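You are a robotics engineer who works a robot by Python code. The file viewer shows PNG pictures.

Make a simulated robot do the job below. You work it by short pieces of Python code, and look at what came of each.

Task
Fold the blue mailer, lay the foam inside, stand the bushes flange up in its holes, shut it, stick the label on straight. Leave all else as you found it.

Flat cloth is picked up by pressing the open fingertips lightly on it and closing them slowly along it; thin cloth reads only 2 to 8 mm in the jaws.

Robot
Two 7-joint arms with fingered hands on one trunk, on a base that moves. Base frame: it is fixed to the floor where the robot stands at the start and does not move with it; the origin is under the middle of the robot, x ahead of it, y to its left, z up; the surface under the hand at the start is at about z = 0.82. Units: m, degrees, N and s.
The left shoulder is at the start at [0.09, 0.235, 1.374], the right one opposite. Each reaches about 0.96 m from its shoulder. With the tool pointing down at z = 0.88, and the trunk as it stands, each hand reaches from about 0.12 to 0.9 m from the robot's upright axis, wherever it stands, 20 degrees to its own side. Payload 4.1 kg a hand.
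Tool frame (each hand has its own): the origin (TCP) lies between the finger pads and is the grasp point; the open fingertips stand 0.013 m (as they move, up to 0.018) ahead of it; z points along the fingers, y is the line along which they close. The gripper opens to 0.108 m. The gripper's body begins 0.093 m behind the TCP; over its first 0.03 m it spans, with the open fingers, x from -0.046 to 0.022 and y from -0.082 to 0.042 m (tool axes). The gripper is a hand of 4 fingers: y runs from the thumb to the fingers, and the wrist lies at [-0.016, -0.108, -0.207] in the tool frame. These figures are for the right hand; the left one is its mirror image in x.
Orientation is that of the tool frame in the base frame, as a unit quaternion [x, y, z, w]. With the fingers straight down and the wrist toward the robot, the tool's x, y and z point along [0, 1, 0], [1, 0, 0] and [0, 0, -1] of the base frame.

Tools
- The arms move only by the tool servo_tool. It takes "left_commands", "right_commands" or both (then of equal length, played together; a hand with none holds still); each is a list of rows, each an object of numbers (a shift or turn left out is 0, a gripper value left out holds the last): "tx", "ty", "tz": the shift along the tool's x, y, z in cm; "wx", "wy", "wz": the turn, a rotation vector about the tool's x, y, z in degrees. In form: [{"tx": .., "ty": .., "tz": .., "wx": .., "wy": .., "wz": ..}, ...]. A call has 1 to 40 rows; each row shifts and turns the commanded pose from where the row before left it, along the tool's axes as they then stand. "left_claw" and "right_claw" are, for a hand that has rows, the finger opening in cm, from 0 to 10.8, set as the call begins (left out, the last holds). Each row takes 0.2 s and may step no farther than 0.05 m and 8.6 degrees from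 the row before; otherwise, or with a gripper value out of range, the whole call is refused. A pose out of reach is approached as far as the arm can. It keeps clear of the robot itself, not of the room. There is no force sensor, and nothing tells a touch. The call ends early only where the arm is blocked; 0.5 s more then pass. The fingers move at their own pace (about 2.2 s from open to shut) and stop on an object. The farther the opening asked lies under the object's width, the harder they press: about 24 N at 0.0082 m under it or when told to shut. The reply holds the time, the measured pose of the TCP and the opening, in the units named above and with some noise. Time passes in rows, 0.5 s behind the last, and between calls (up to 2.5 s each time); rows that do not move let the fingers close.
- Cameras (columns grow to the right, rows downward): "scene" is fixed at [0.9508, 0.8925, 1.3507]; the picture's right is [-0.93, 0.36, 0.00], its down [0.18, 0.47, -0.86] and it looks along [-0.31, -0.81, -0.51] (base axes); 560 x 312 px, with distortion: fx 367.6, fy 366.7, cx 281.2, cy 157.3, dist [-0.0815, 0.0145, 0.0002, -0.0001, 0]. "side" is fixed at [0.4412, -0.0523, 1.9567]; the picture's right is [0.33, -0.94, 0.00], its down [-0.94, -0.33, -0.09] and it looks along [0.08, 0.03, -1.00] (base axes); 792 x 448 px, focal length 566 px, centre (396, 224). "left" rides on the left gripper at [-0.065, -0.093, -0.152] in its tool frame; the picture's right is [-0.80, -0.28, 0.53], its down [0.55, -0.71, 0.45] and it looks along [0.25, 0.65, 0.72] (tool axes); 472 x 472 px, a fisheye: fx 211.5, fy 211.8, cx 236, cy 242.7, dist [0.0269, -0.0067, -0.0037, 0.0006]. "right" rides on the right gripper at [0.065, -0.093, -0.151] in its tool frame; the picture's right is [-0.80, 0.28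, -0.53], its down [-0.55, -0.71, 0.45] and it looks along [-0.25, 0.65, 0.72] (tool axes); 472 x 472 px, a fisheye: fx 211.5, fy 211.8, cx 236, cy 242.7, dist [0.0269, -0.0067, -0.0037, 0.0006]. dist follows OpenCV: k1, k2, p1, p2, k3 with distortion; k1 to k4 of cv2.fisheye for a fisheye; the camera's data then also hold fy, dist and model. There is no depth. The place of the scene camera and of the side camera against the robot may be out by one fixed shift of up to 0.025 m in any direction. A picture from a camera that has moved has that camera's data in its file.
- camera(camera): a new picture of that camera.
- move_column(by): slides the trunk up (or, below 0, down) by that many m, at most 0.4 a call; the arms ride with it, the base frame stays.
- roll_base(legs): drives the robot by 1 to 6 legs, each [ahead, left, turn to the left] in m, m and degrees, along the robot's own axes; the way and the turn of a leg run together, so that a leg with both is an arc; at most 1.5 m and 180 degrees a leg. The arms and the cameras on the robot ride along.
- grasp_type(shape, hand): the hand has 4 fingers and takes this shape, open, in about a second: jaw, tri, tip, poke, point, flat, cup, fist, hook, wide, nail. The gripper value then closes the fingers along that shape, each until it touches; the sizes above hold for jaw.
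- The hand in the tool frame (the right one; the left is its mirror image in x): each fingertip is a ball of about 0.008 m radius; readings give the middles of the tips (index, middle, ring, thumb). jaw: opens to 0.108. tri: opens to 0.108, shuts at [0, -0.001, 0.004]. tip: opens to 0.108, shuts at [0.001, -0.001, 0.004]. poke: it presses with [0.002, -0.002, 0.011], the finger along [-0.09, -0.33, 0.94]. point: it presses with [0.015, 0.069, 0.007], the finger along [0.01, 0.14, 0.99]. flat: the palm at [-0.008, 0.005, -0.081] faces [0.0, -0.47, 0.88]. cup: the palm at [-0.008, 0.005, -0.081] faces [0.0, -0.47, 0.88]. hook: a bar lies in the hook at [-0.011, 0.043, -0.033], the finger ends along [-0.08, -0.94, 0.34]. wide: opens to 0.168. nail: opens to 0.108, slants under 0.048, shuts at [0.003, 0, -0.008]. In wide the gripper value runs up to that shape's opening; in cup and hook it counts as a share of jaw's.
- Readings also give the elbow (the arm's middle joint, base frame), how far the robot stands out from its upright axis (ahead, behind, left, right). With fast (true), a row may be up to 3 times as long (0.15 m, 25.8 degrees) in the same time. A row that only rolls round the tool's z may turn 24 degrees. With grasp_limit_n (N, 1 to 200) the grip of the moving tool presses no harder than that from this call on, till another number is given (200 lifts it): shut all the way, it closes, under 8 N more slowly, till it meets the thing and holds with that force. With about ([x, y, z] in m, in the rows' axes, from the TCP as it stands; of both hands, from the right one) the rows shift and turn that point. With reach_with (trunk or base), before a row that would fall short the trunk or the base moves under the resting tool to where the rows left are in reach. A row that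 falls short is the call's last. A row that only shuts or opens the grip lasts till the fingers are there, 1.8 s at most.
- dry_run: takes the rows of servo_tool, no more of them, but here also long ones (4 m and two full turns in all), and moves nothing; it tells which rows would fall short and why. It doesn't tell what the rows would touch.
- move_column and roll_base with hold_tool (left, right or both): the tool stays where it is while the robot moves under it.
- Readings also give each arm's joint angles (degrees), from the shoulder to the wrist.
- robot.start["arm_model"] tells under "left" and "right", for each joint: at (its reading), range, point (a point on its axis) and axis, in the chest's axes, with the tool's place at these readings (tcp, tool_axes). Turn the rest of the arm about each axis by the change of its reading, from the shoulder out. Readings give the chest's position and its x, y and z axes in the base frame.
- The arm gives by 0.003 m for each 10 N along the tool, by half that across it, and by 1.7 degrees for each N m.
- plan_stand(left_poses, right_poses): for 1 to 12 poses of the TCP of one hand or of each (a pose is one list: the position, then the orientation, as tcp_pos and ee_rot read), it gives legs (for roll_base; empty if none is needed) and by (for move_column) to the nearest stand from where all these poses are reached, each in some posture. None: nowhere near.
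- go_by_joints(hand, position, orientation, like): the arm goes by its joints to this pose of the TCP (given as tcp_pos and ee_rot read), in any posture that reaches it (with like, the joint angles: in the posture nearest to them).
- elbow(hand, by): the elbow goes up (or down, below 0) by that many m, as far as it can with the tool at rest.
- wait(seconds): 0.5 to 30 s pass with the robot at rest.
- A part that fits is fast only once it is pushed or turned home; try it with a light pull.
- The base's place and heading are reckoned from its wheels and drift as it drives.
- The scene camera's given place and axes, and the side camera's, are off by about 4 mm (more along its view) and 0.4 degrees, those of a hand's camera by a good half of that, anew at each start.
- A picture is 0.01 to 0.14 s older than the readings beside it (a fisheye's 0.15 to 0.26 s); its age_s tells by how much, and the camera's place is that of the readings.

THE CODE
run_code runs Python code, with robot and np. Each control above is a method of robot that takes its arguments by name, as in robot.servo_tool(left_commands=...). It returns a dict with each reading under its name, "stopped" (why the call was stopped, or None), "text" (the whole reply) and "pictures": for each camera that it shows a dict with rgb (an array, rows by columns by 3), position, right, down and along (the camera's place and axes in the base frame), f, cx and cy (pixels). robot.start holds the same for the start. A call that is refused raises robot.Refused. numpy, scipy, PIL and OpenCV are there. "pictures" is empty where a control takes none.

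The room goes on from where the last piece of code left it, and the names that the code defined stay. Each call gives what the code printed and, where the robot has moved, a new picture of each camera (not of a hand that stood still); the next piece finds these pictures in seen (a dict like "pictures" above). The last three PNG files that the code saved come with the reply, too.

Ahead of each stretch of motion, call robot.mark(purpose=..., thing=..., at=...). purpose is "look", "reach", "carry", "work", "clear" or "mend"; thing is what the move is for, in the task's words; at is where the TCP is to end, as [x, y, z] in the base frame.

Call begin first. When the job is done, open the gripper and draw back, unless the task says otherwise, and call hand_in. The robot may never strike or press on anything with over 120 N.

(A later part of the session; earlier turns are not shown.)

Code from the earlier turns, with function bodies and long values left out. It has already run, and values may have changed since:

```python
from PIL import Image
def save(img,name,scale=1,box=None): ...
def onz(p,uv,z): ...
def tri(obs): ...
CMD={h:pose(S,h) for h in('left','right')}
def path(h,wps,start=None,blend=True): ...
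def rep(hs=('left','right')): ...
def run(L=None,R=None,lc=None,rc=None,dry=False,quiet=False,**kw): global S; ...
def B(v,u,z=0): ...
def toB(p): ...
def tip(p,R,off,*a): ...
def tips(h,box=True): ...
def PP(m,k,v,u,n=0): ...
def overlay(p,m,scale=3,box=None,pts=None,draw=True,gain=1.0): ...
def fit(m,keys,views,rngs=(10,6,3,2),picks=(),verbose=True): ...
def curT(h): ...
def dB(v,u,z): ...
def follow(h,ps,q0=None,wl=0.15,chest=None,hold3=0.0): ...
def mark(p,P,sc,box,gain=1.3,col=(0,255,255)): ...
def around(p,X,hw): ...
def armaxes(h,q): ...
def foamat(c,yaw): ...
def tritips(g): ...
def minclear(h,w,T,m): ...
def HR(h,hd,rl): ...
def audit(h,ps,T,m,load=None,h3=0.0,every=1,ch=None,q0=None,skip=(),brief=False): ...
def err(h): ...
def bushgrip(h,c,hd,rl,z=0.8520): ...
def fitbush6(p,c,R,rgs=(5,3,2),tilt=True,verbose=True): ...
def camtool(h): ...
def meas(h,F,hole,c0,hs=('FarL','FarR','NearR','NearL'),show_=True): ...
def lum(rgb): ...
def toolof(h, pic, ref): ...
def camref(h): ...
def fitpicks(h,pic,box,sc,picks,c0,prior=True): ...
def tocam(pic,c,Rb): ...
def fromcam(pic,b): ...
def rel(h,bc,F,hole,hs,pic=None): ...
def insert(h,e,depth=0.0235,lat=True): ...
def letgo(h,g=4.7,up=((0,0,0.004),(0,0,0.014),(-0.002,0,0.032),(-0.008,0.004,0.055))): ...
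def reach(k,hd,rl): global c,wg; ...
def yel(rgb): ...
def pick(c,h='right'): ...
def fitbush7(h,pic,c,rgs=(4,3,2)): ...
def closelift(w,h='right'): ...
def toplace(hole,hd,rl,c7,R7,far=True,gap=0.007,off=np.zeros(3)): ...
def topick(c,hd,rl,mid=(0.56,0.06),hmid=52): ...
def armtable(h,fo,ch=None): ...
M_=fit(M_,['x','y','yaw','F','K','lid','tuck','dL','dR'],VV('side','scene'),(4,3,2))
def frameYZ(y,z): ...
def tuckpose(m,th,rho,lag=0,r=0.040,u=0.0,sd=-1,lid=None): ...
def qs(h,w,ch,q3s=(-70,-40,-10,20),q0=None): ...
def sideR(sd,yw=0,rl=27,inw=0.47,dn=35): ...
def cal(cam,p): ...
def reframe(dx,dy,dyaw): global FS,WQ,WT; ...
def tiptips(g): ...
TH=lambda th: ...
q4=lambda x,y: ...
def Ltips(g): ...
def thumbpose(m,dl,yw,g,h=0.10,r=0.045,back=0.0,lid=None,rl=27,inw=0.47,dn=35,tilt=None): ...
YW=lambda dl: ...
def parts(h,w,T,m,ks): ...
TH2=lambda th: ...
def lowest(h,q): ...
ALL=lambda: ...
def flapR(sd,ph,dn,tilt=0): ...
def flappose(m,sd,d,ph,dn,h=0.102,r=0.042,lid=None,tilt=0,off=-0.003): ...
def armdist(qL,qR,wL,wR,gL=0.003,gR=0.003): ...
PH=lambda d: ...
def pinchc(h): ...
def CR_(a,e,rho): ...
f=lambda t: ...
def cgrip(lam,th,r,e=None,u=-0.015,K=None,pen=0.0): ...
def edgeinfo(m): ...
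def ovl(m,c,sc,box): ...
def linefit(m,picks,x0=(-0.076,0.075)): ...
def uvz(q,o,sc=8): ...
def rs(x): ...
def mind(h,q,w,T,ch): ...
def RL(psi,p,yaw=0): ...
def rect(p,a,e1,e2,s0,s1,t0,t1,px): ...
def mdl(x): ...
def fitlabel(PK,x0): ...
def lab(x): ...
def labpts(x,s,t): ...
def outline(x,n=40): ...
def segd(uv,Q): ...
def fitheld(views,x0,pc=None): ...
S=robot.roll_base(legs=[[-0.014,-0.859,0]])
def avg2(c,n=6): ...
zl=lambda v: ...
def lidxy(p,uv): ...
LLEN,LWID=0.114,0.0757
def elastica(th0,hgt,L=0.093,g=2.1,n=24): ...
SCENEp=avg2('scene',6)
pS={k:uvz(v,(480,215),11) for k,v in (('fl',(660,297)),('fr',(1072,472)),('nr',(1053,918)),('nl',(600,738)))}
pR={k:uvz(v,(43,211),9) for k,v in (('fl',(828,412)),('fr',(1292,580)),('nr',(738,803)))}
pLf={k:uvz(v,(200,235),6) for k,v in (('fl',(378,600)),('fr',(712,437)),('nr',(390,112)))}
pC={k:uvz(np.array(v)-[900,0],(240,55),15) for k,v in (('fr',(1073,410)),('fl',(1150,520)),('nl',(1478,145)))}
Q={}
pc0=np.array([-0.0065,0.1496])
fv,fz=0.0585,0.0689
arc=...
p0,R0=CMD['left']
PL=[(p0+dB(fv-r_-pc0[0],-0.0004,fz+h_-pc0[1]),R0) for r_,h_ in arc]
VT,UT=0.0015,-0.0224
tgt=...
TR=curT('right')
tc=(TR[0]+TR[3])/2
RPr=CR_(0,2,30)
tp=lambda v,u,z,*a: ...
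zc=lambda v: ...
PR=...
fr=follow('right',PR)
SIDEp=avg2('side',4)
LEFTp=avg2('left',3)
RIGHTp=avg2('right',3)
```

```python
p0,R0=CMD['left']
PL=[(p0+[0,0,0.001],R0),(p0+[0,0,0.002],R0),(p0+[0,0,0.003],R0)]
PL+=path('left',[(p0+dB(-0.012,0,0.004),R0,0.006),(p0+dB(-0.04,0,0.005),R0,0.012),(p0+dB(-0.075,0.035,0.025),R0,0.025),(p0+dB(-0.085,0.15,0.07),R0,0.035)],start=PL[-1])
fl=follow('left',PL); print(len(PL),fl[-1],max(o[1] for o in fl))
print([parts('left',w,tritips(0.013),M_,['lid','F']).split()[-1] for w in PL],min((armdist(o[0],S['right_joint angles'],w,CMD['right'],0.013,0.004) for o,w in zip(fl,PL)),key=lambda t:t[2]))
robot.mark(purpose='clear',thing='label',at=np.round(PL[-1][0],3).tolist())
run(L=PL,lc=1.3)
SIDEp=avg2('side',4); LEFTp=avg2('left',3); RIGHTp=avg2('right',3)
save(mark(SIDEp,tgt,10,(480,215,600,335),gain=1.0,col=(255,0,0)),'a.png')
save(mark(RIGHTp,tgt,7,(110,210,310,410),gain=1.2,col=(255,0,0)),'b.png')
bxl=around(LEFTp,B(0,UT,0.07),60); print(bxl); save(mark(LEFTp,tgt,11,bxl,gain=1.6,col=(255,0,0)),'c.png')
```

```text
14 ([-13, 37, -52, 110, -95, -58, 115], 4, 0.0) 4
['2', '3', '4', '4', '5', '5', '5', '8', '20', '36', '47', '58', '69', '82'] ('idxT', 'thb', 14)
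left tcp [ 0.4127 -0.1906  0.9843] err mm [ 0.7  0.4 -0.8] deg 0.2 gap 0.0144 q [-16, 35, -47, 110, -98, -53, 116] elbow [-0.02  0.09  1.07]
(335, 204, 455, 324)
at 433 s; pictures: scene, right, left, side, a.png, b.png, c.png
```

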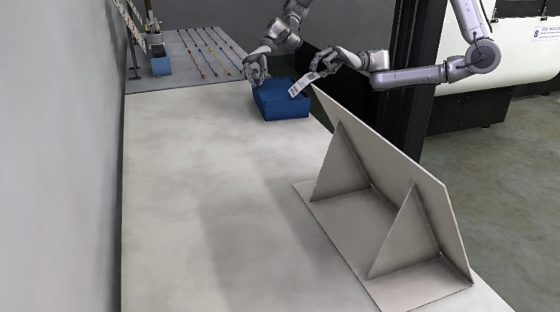

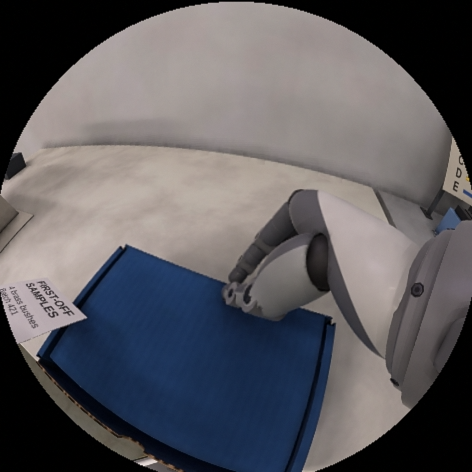

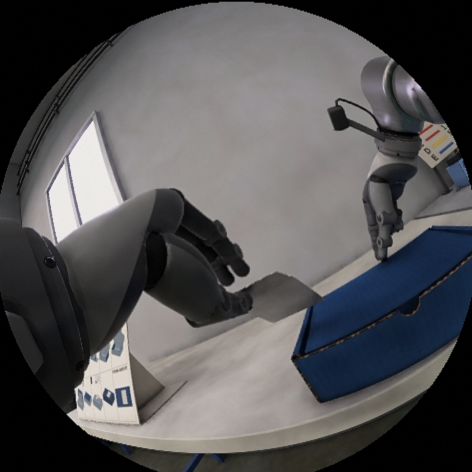

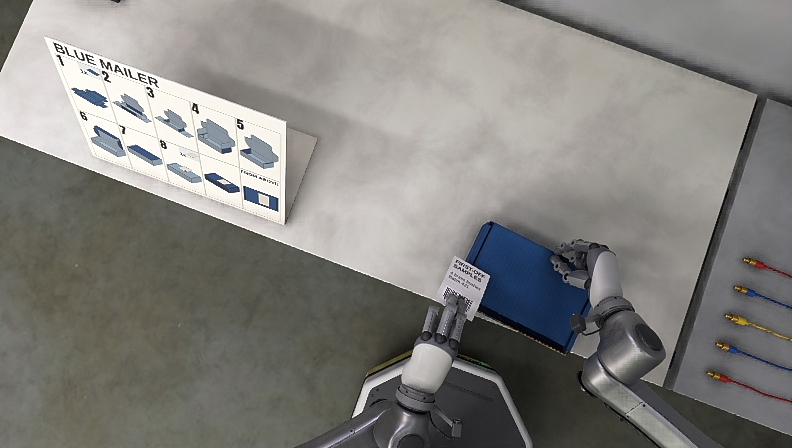

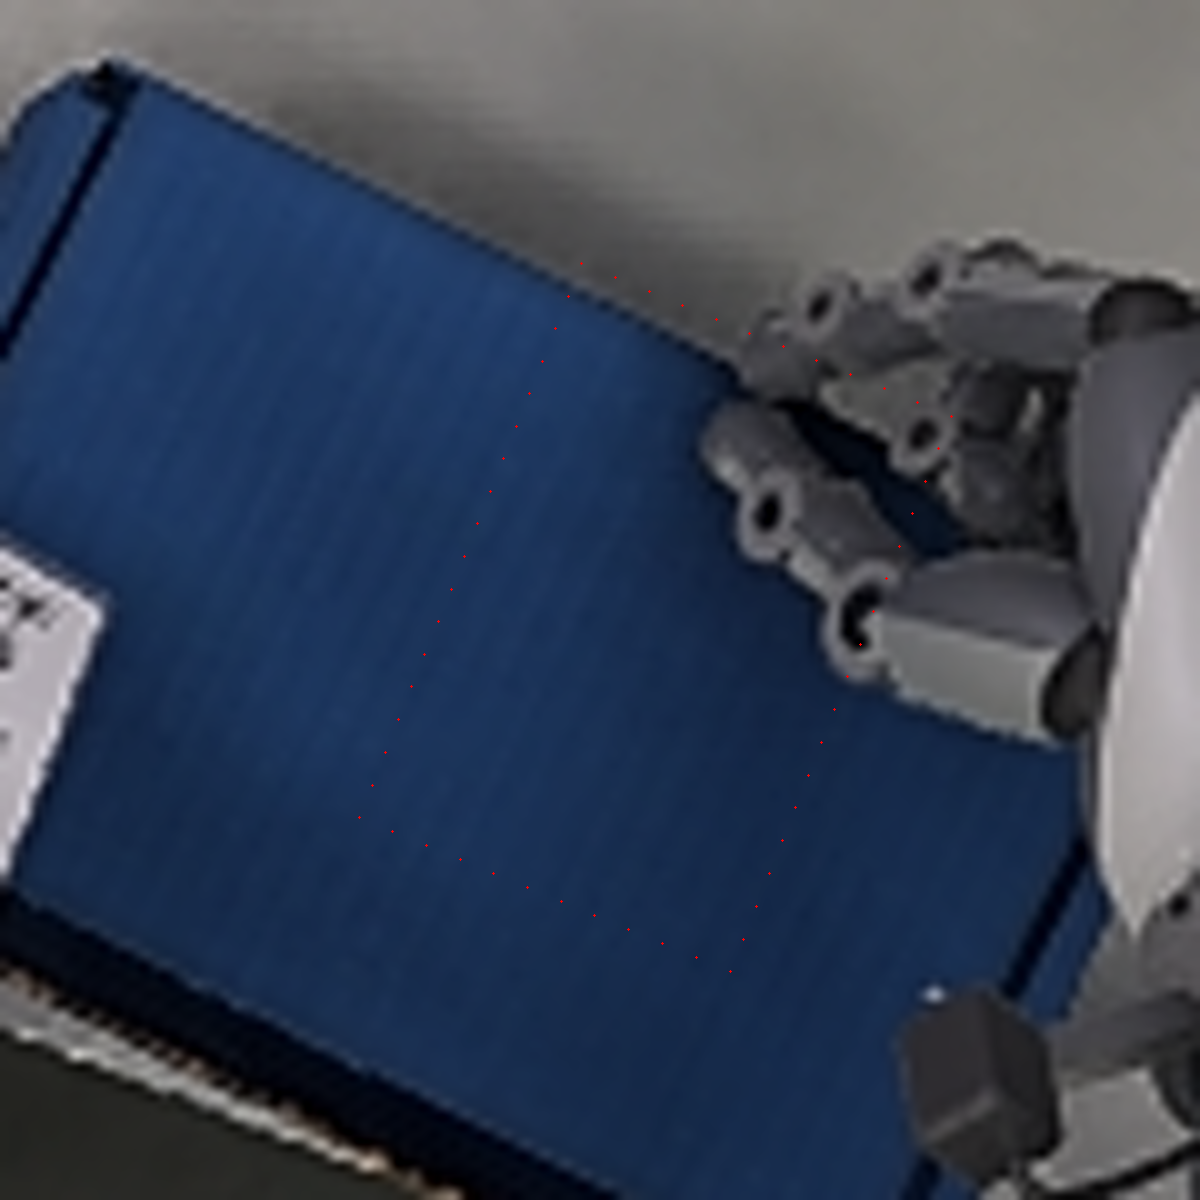

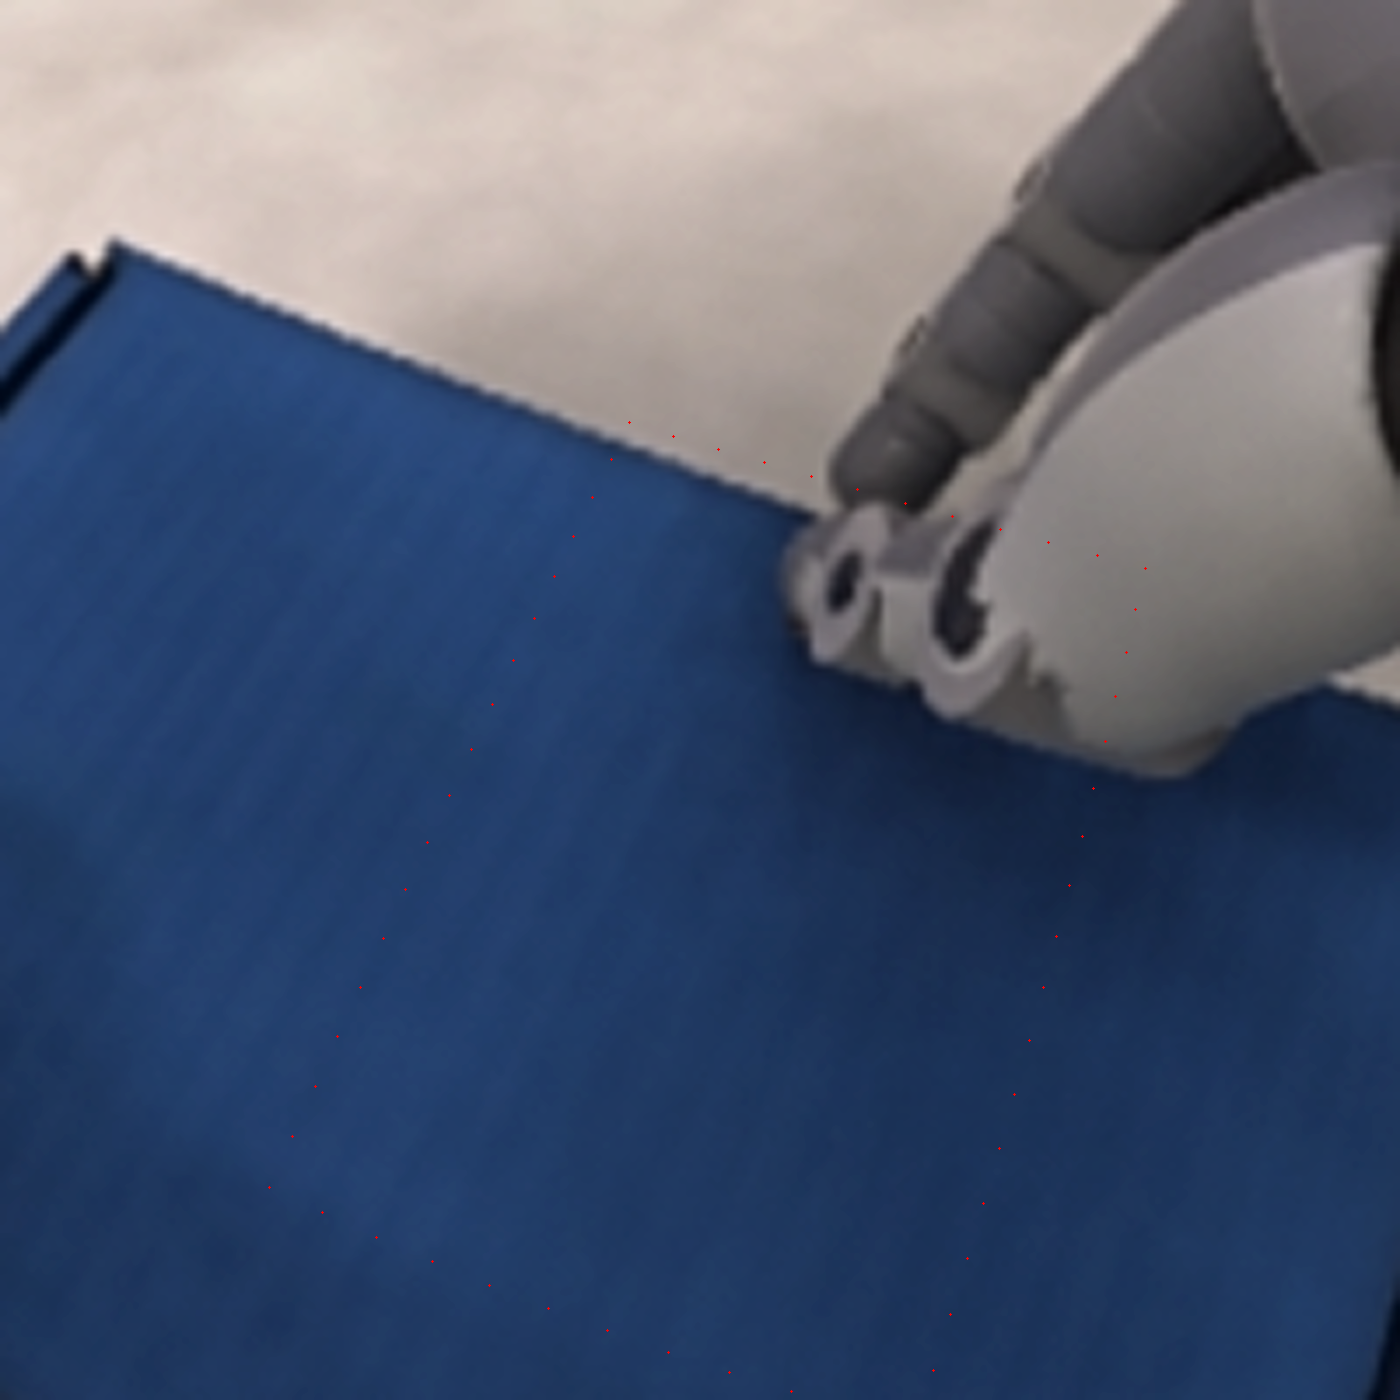

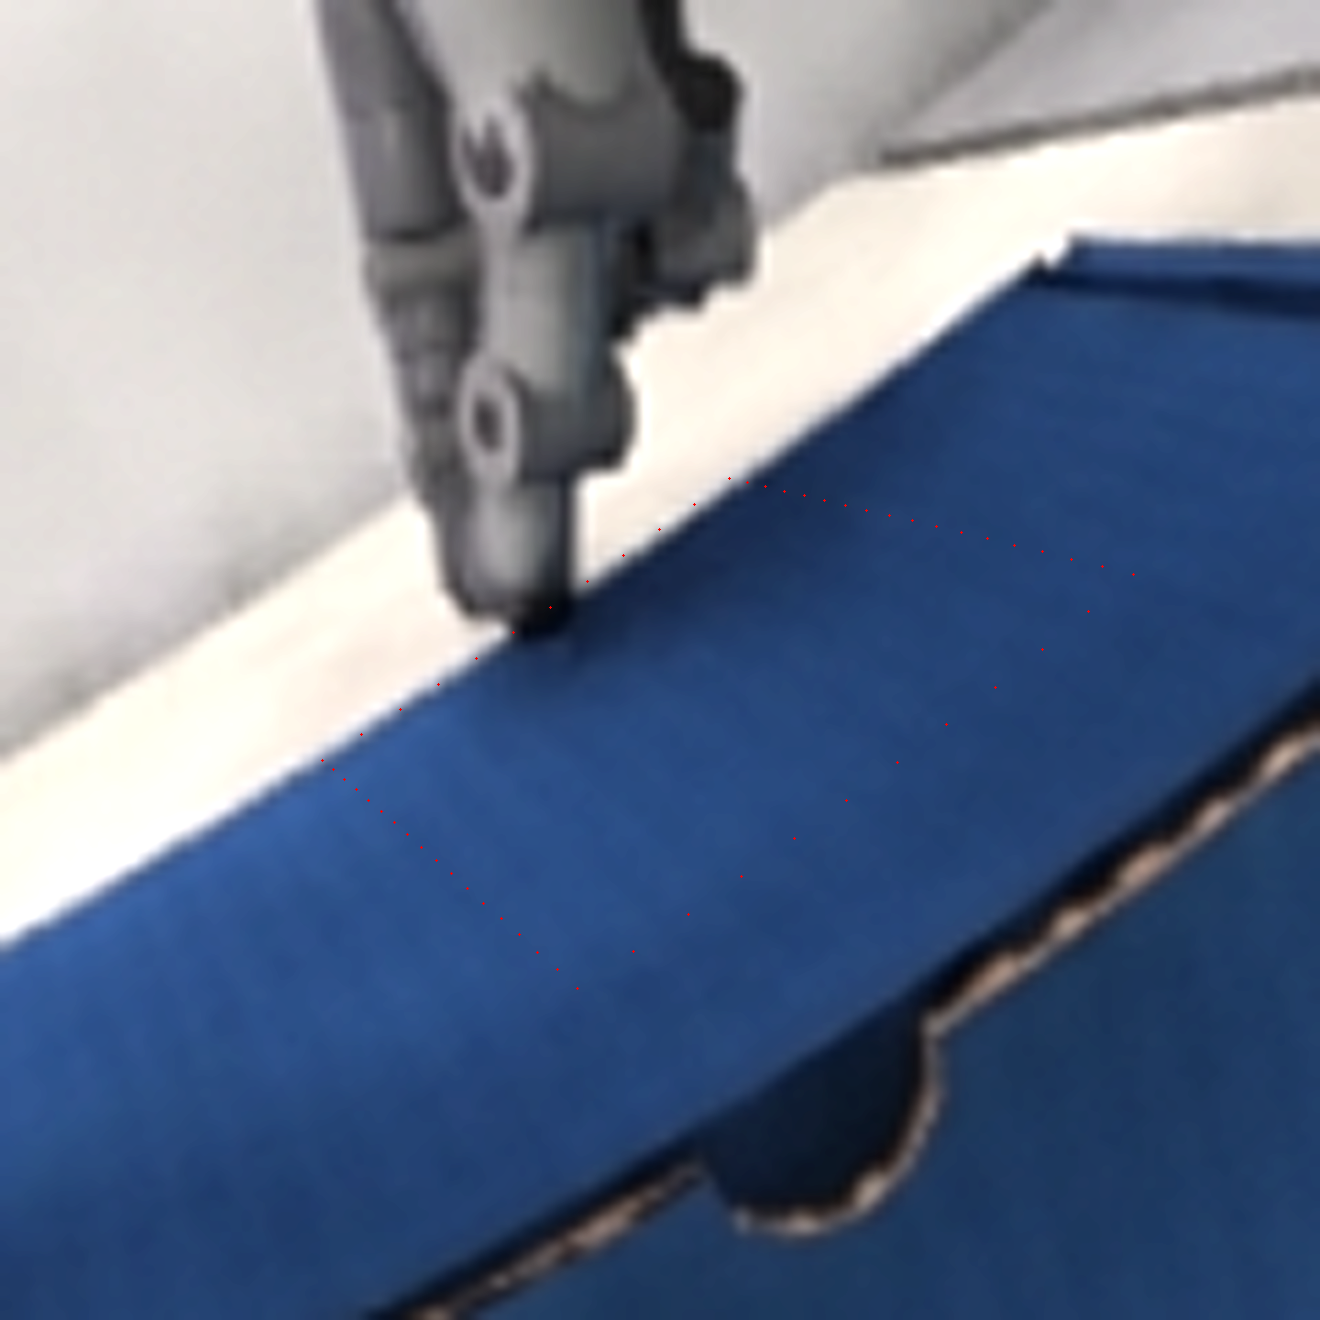

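```python
SIDEp=avg2('side',8); SCENEp=avg2('scene',6); LEFTp=avg2('left',6); RIGHTp=avg2('right',4)
m=fit(dict(M_,x=M_['x']-0.035,yaw=M_['yaw']-3,K=85,lid=97),['x','y','yaw','K'],[SIDEp,SCENEp,LEFTp,RIGHTp],rngs=(14,10,6,4,3,2))
m['lid']=182-m['K']; m=fit(m,['x','y','yaw','K','F'],[SIDEp,SCENEp,LEFTp,RIGHTp],rngs=(4,3,2))
save(overlay(SIDEp,m,7,(425,200,625,370),draw=False,gain=1.4),'a.png')
save(overlay(LEFTp,m,9,(180,220,350,370),draw=False,gain=2.0),'b.png')
save(overlay(SCENEp,m,12,(230,35,370,130),draw=False,gain=1.4),'c.png')
print(S['left_fingertips']); rep()
for v,u in ((-0.0765,0.12),(-0.0765,-0.12),(0.0765,0)): P=PP(m,'base',v,u); print(np.round(P,3))
print([np.round(onz(SIDEp,np.array(q,float),0.821),3) for q in ((400,282),(668,386))])
```

```text
{'x': 0.4885, 'y': -0.3262, 'yaw': -9.2, 'K': 85.4} n [147, 259, 144, 72] med 0.5
{'x': 0.4871, 'y': -0.3264, 'yaw': -9.4, 'K': 84.3, 'F': 88.0} n [193, 277, 138, 73] med 0.5
[[-0.0087, 0.0139, 0.0051], [0.0097, 0.0141, 0.0039], [0.027, -0.0067, -0.0594], [-0.0001, -0.0165, 0.0031]]
left tcp [ 0.4127 -0.1906  0.9843] err mm [ 0.7  0.4 -0.8] deg 0.2 gap 0.0144 q [-16, 35, -47, 110, -98, -53, 116] elbow [-0.02  0.09  1.07]
right tcp [ 0.5574 -0.3601  0.9035] err mm [1.4 1.9 8.9] deg 0.5 gap 0.0061 q [27, 28, -65, 100, -1, -50, 96] elbow [ 0.23 -0.74  1.08]
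[ 0.431 -0.196  0.822]
[ 0.392 -0.432  0.822]
[ 0.563 -0.339  0.822]
[array([ 0.422, -0.096,  0.821]), array([ 0.387, -0.668,  0.821])]
at 433 s; pictures: a.png, b.png, c.png
```

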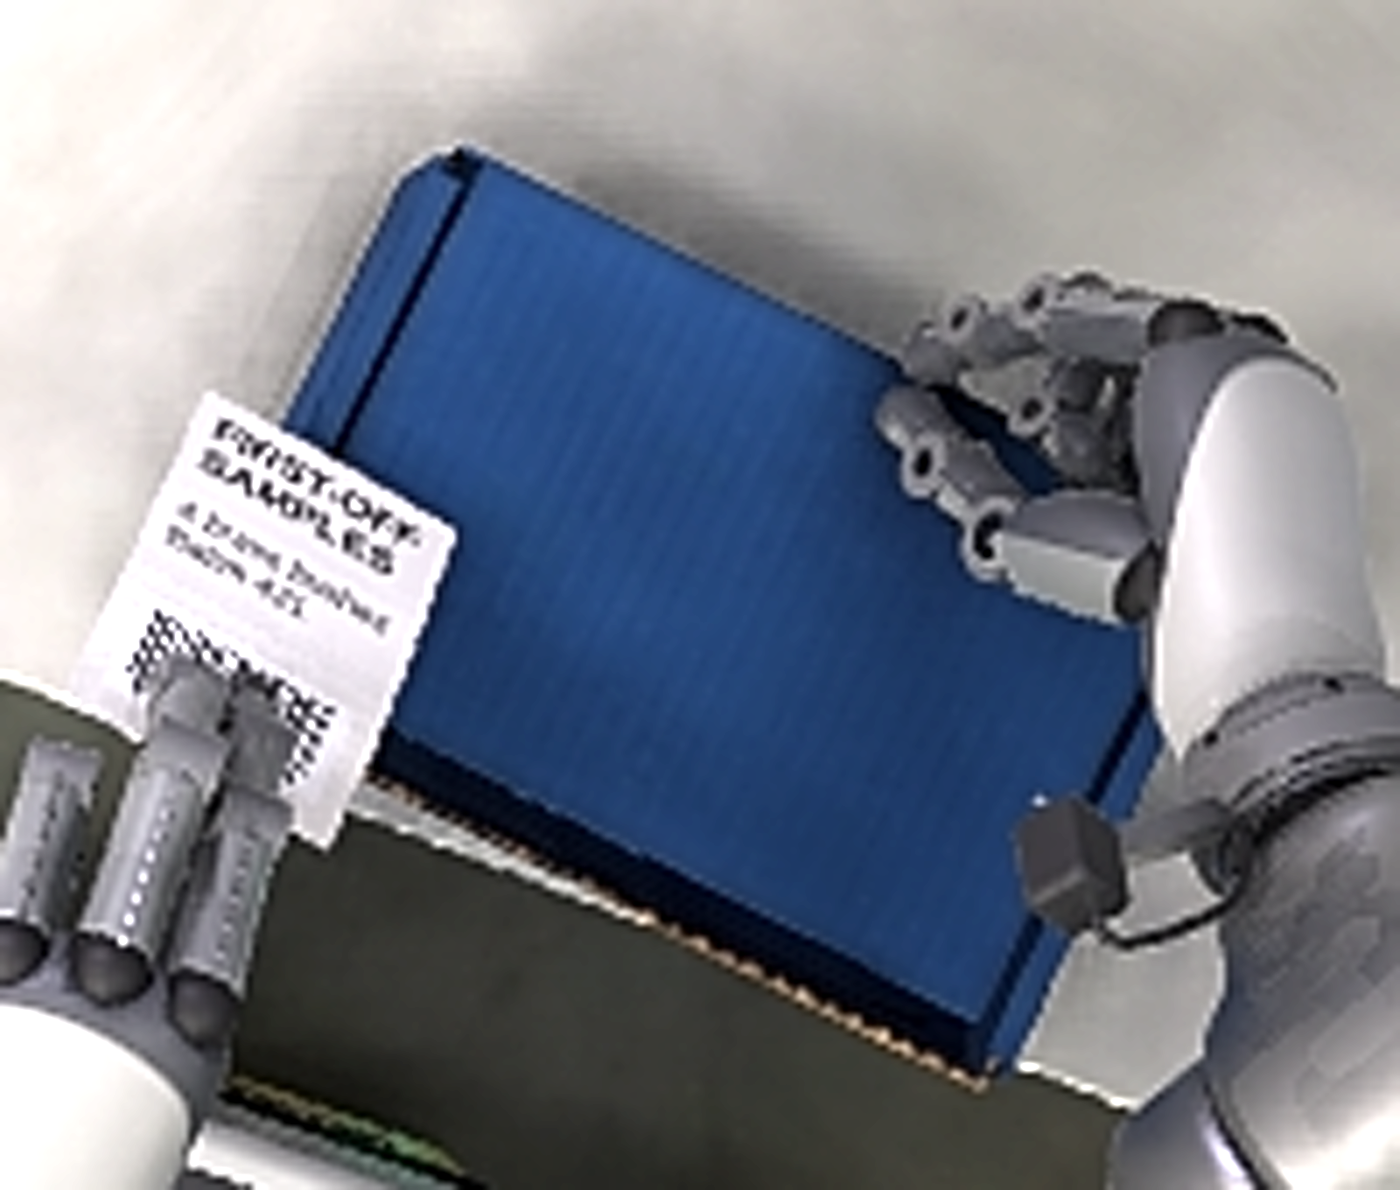

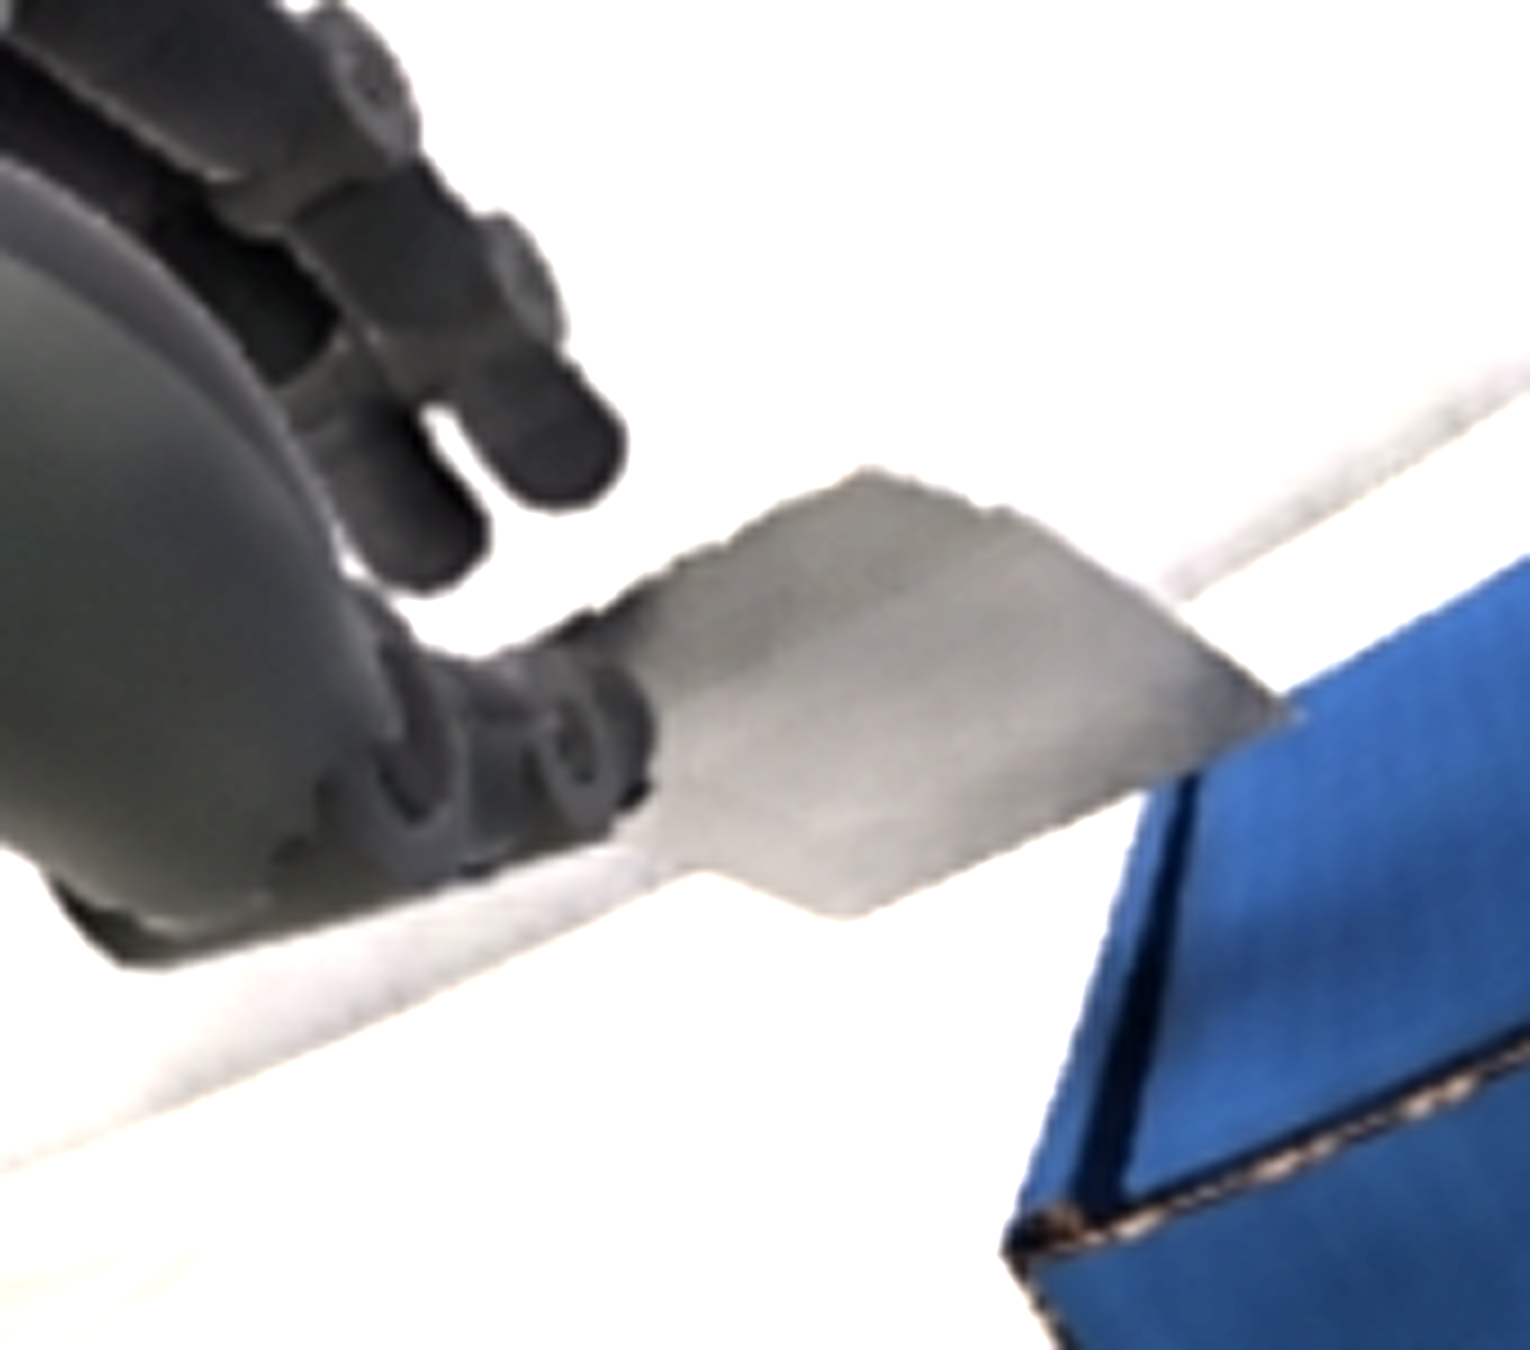

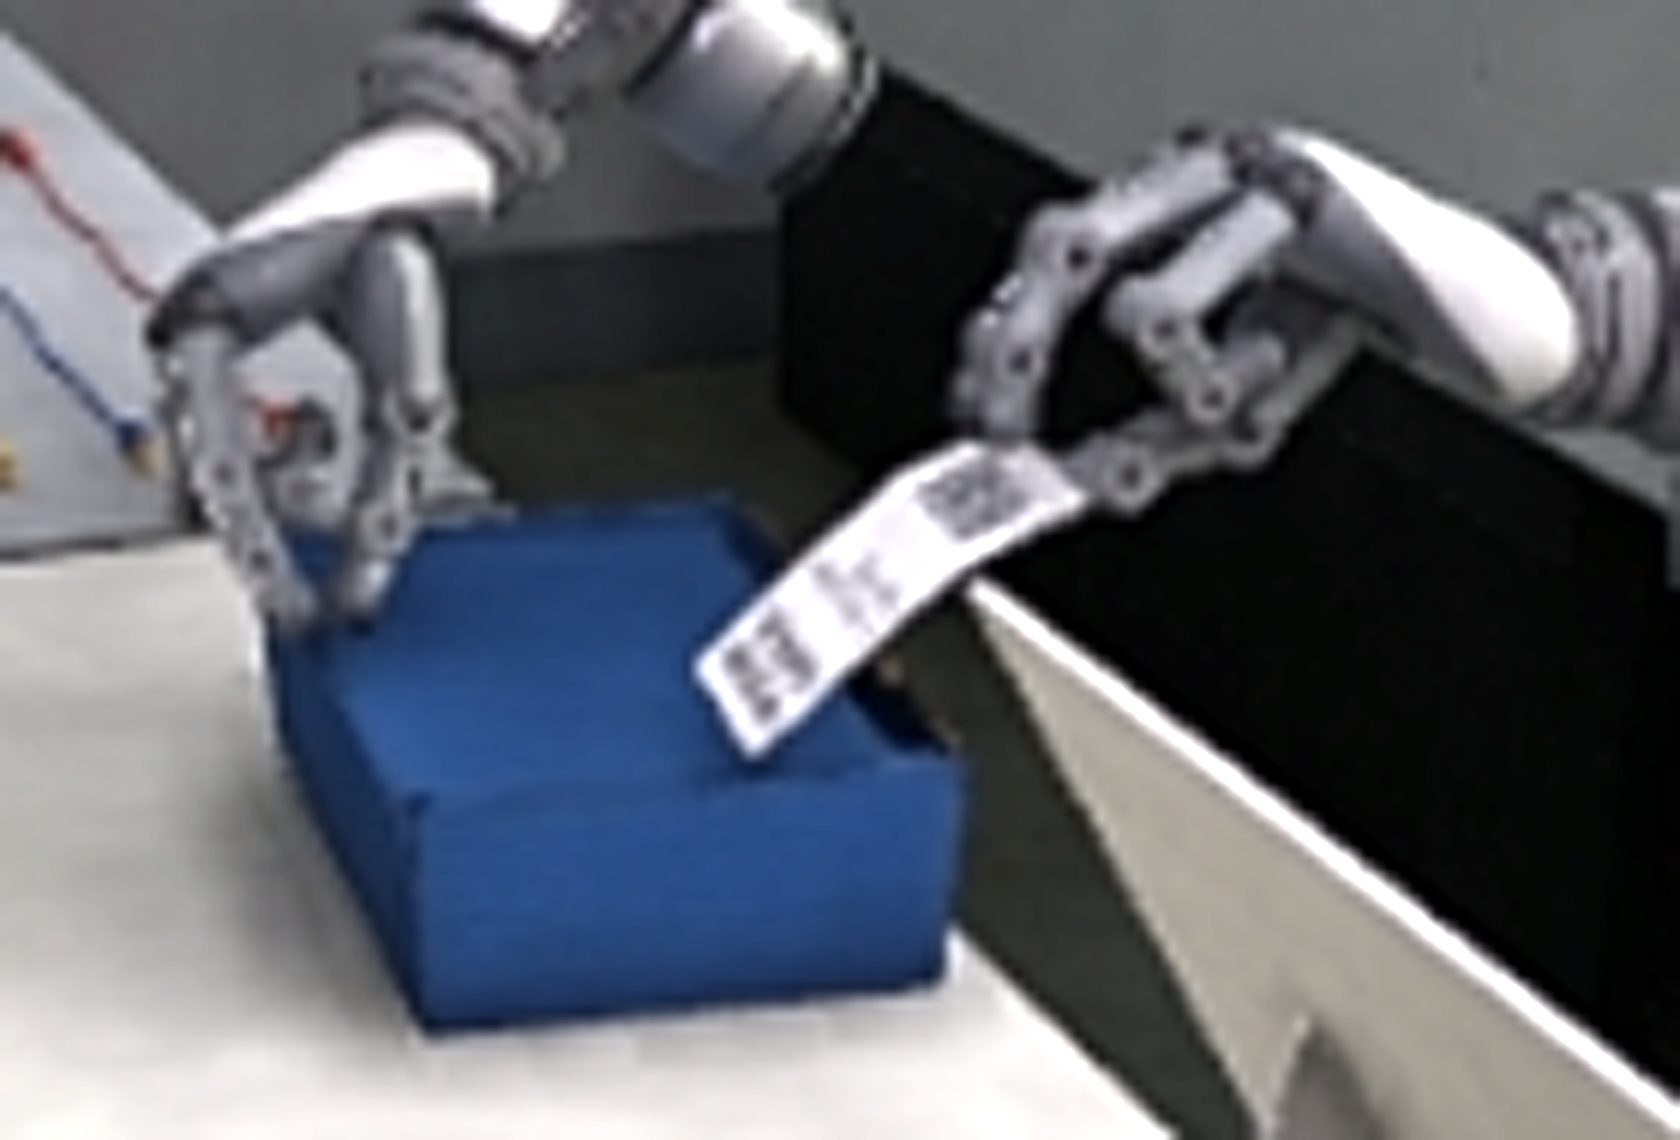

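```python
SIDEp=avg2('side',6); SCENEp=avg2('scene',6); LEFTp=avg2('left',6); RIGHTp=avg2('right',6)
a=overlay(SIDEp,m,5,around(SIDEp,[0.47,-0.28,0.9],100),draw=False,gain=1.2); Image.fromarray(a).save('a.png')
b=overlay(SCENEp,m,7,around(SCENEp,[0.47,-0.26,0.92],70),draw=False,gain=1.2); Image.fromarray(b).save('b.png')
c=np.hstack([overlay(LEFTp,m,2,draw=False,gain=1.2),overlay(RIGHTp,m,2,draw=False,gain=1.2)]); Image.fromarray(c).save('c.png')
```

```text
at 433 s; pictures: a.png, b.png, c.png
```

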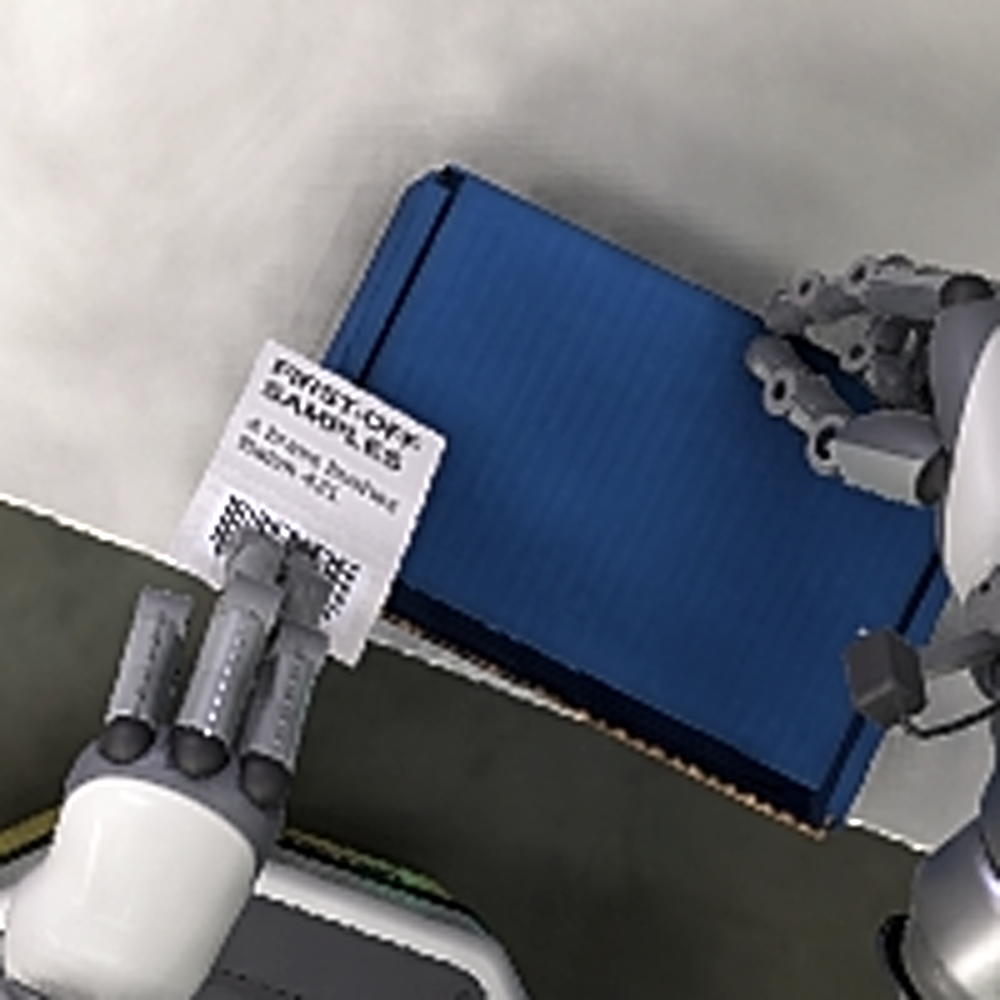

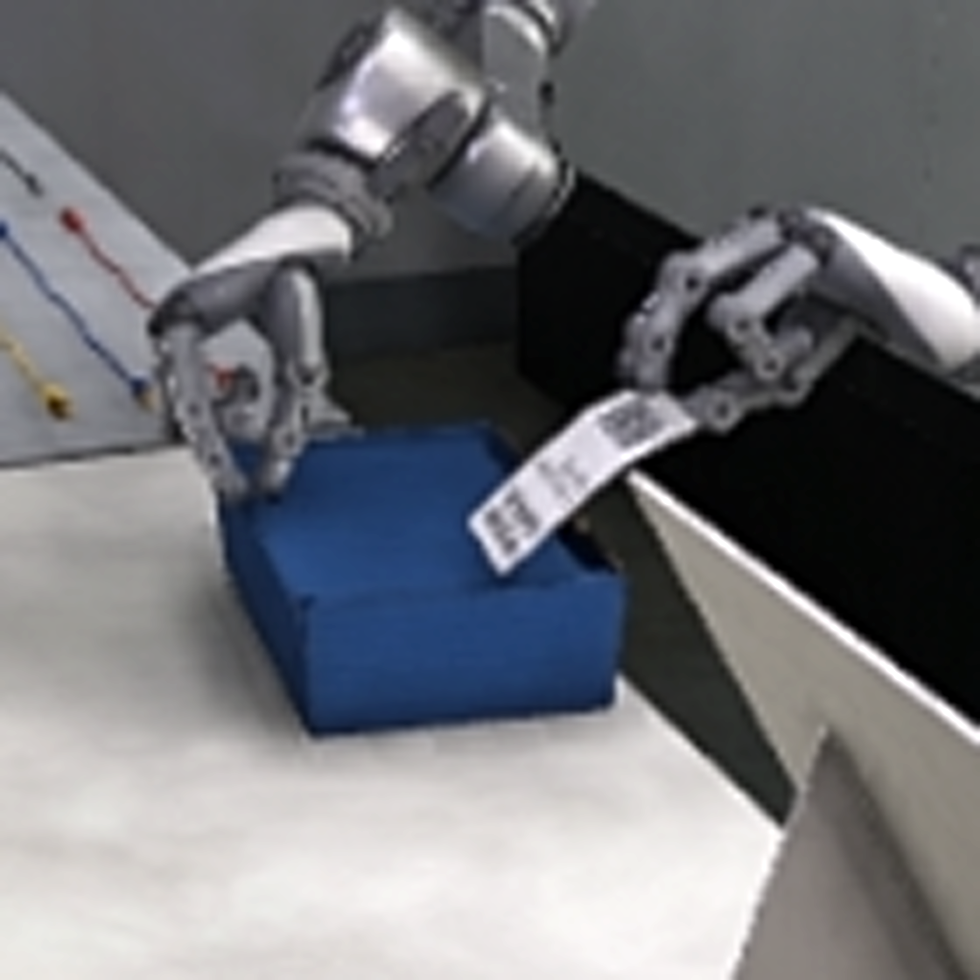

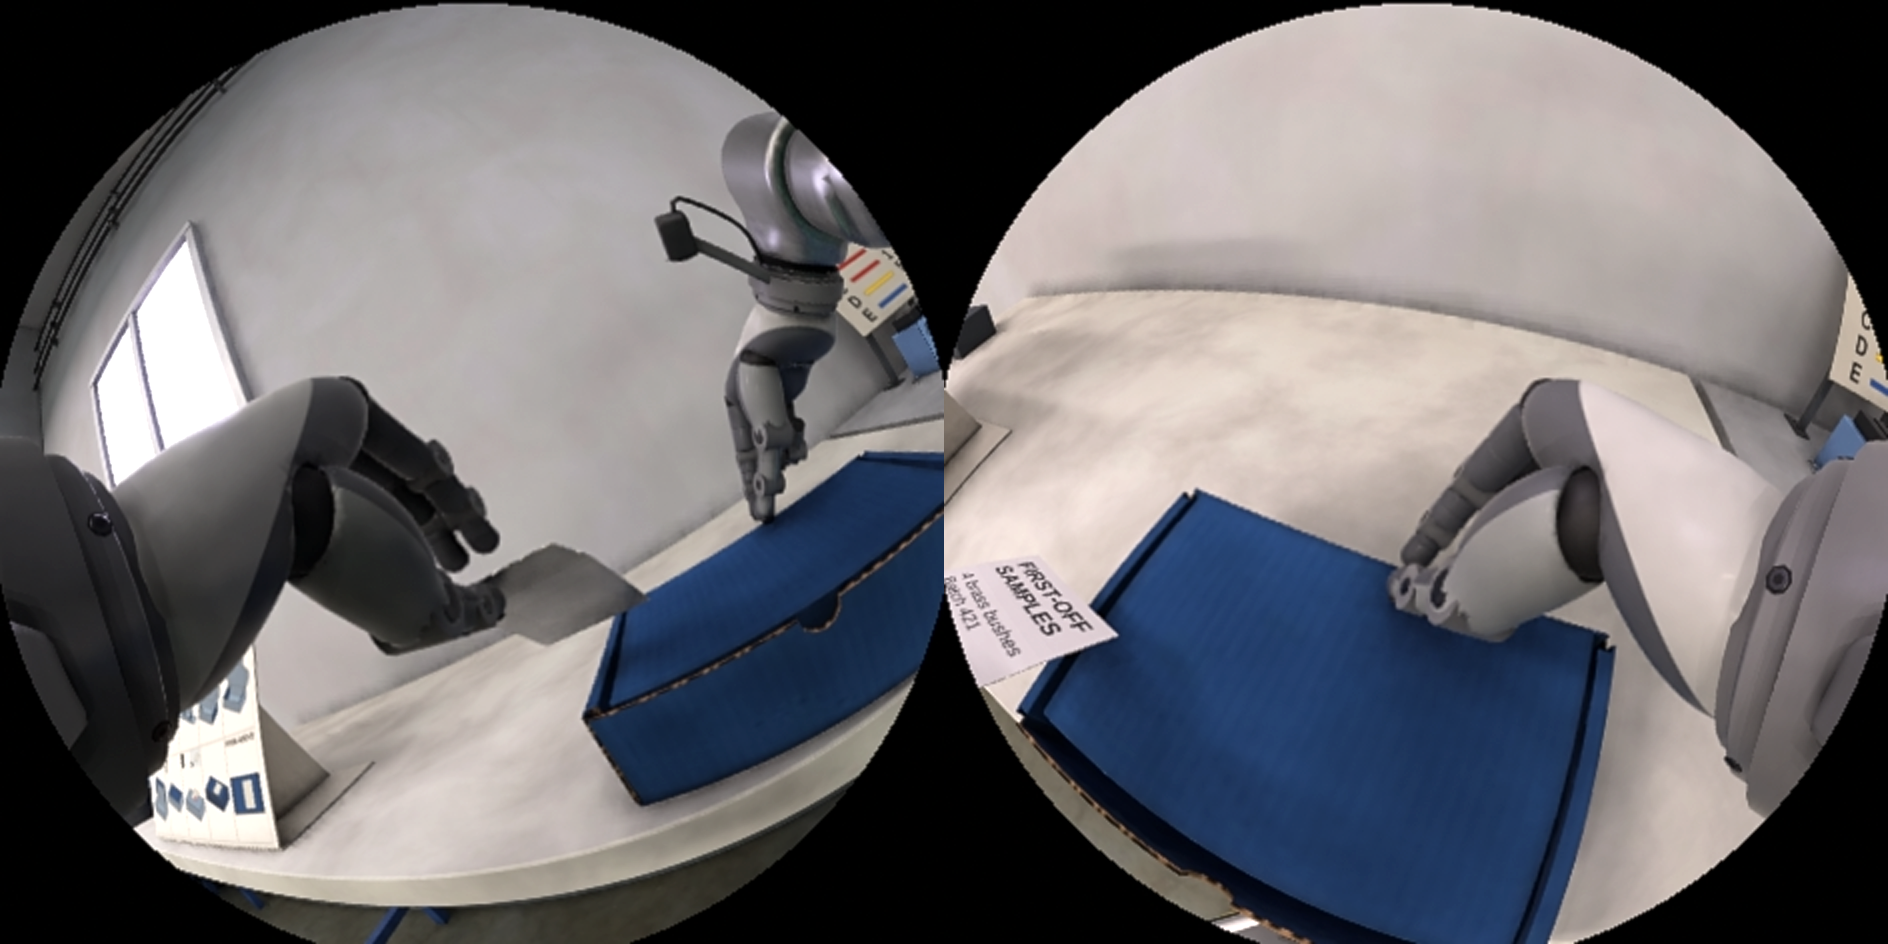

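```python
LEFTp=avg2('left',12); SCENEp=avg2('scene',12)
a=overlay(LEFTp,m,10,(175,245,335,335),draw=False,gain=2.2,pts=tips('left',False)); Image.fromarray(a).save('a.png')
bx=around(SCENEp,pinchc('left'),36); print(bx)
b=overlay(SCENEp,m,16,bx,draw=False,gain=1.2,pts=tips('left',False)); Image.fromarray(b).save('b.png')
bx=around(SIDEp,pinchc('left')+[0.02,0,-0.01],45); print(bx)
b=overlay(SIDEp,m,12,bx,draw=False,gain=1.1,pts=tips('left',False)); Image.fromarray(b).save('c.png')
print(tips('left',False))
```

```text
(279, 37, 351, 109)
(409, 247, 499, 337)
[[ 0.4243 -0.1993  0.9935]
 [ 0.4236 -0.1809  0.994 ]
 [ 0.3591 -0.1626  1.0098]
 [ 0.4066 -0.1909  0.9687]]
at 433 s; pictures: a.png, b.png, c.png
```

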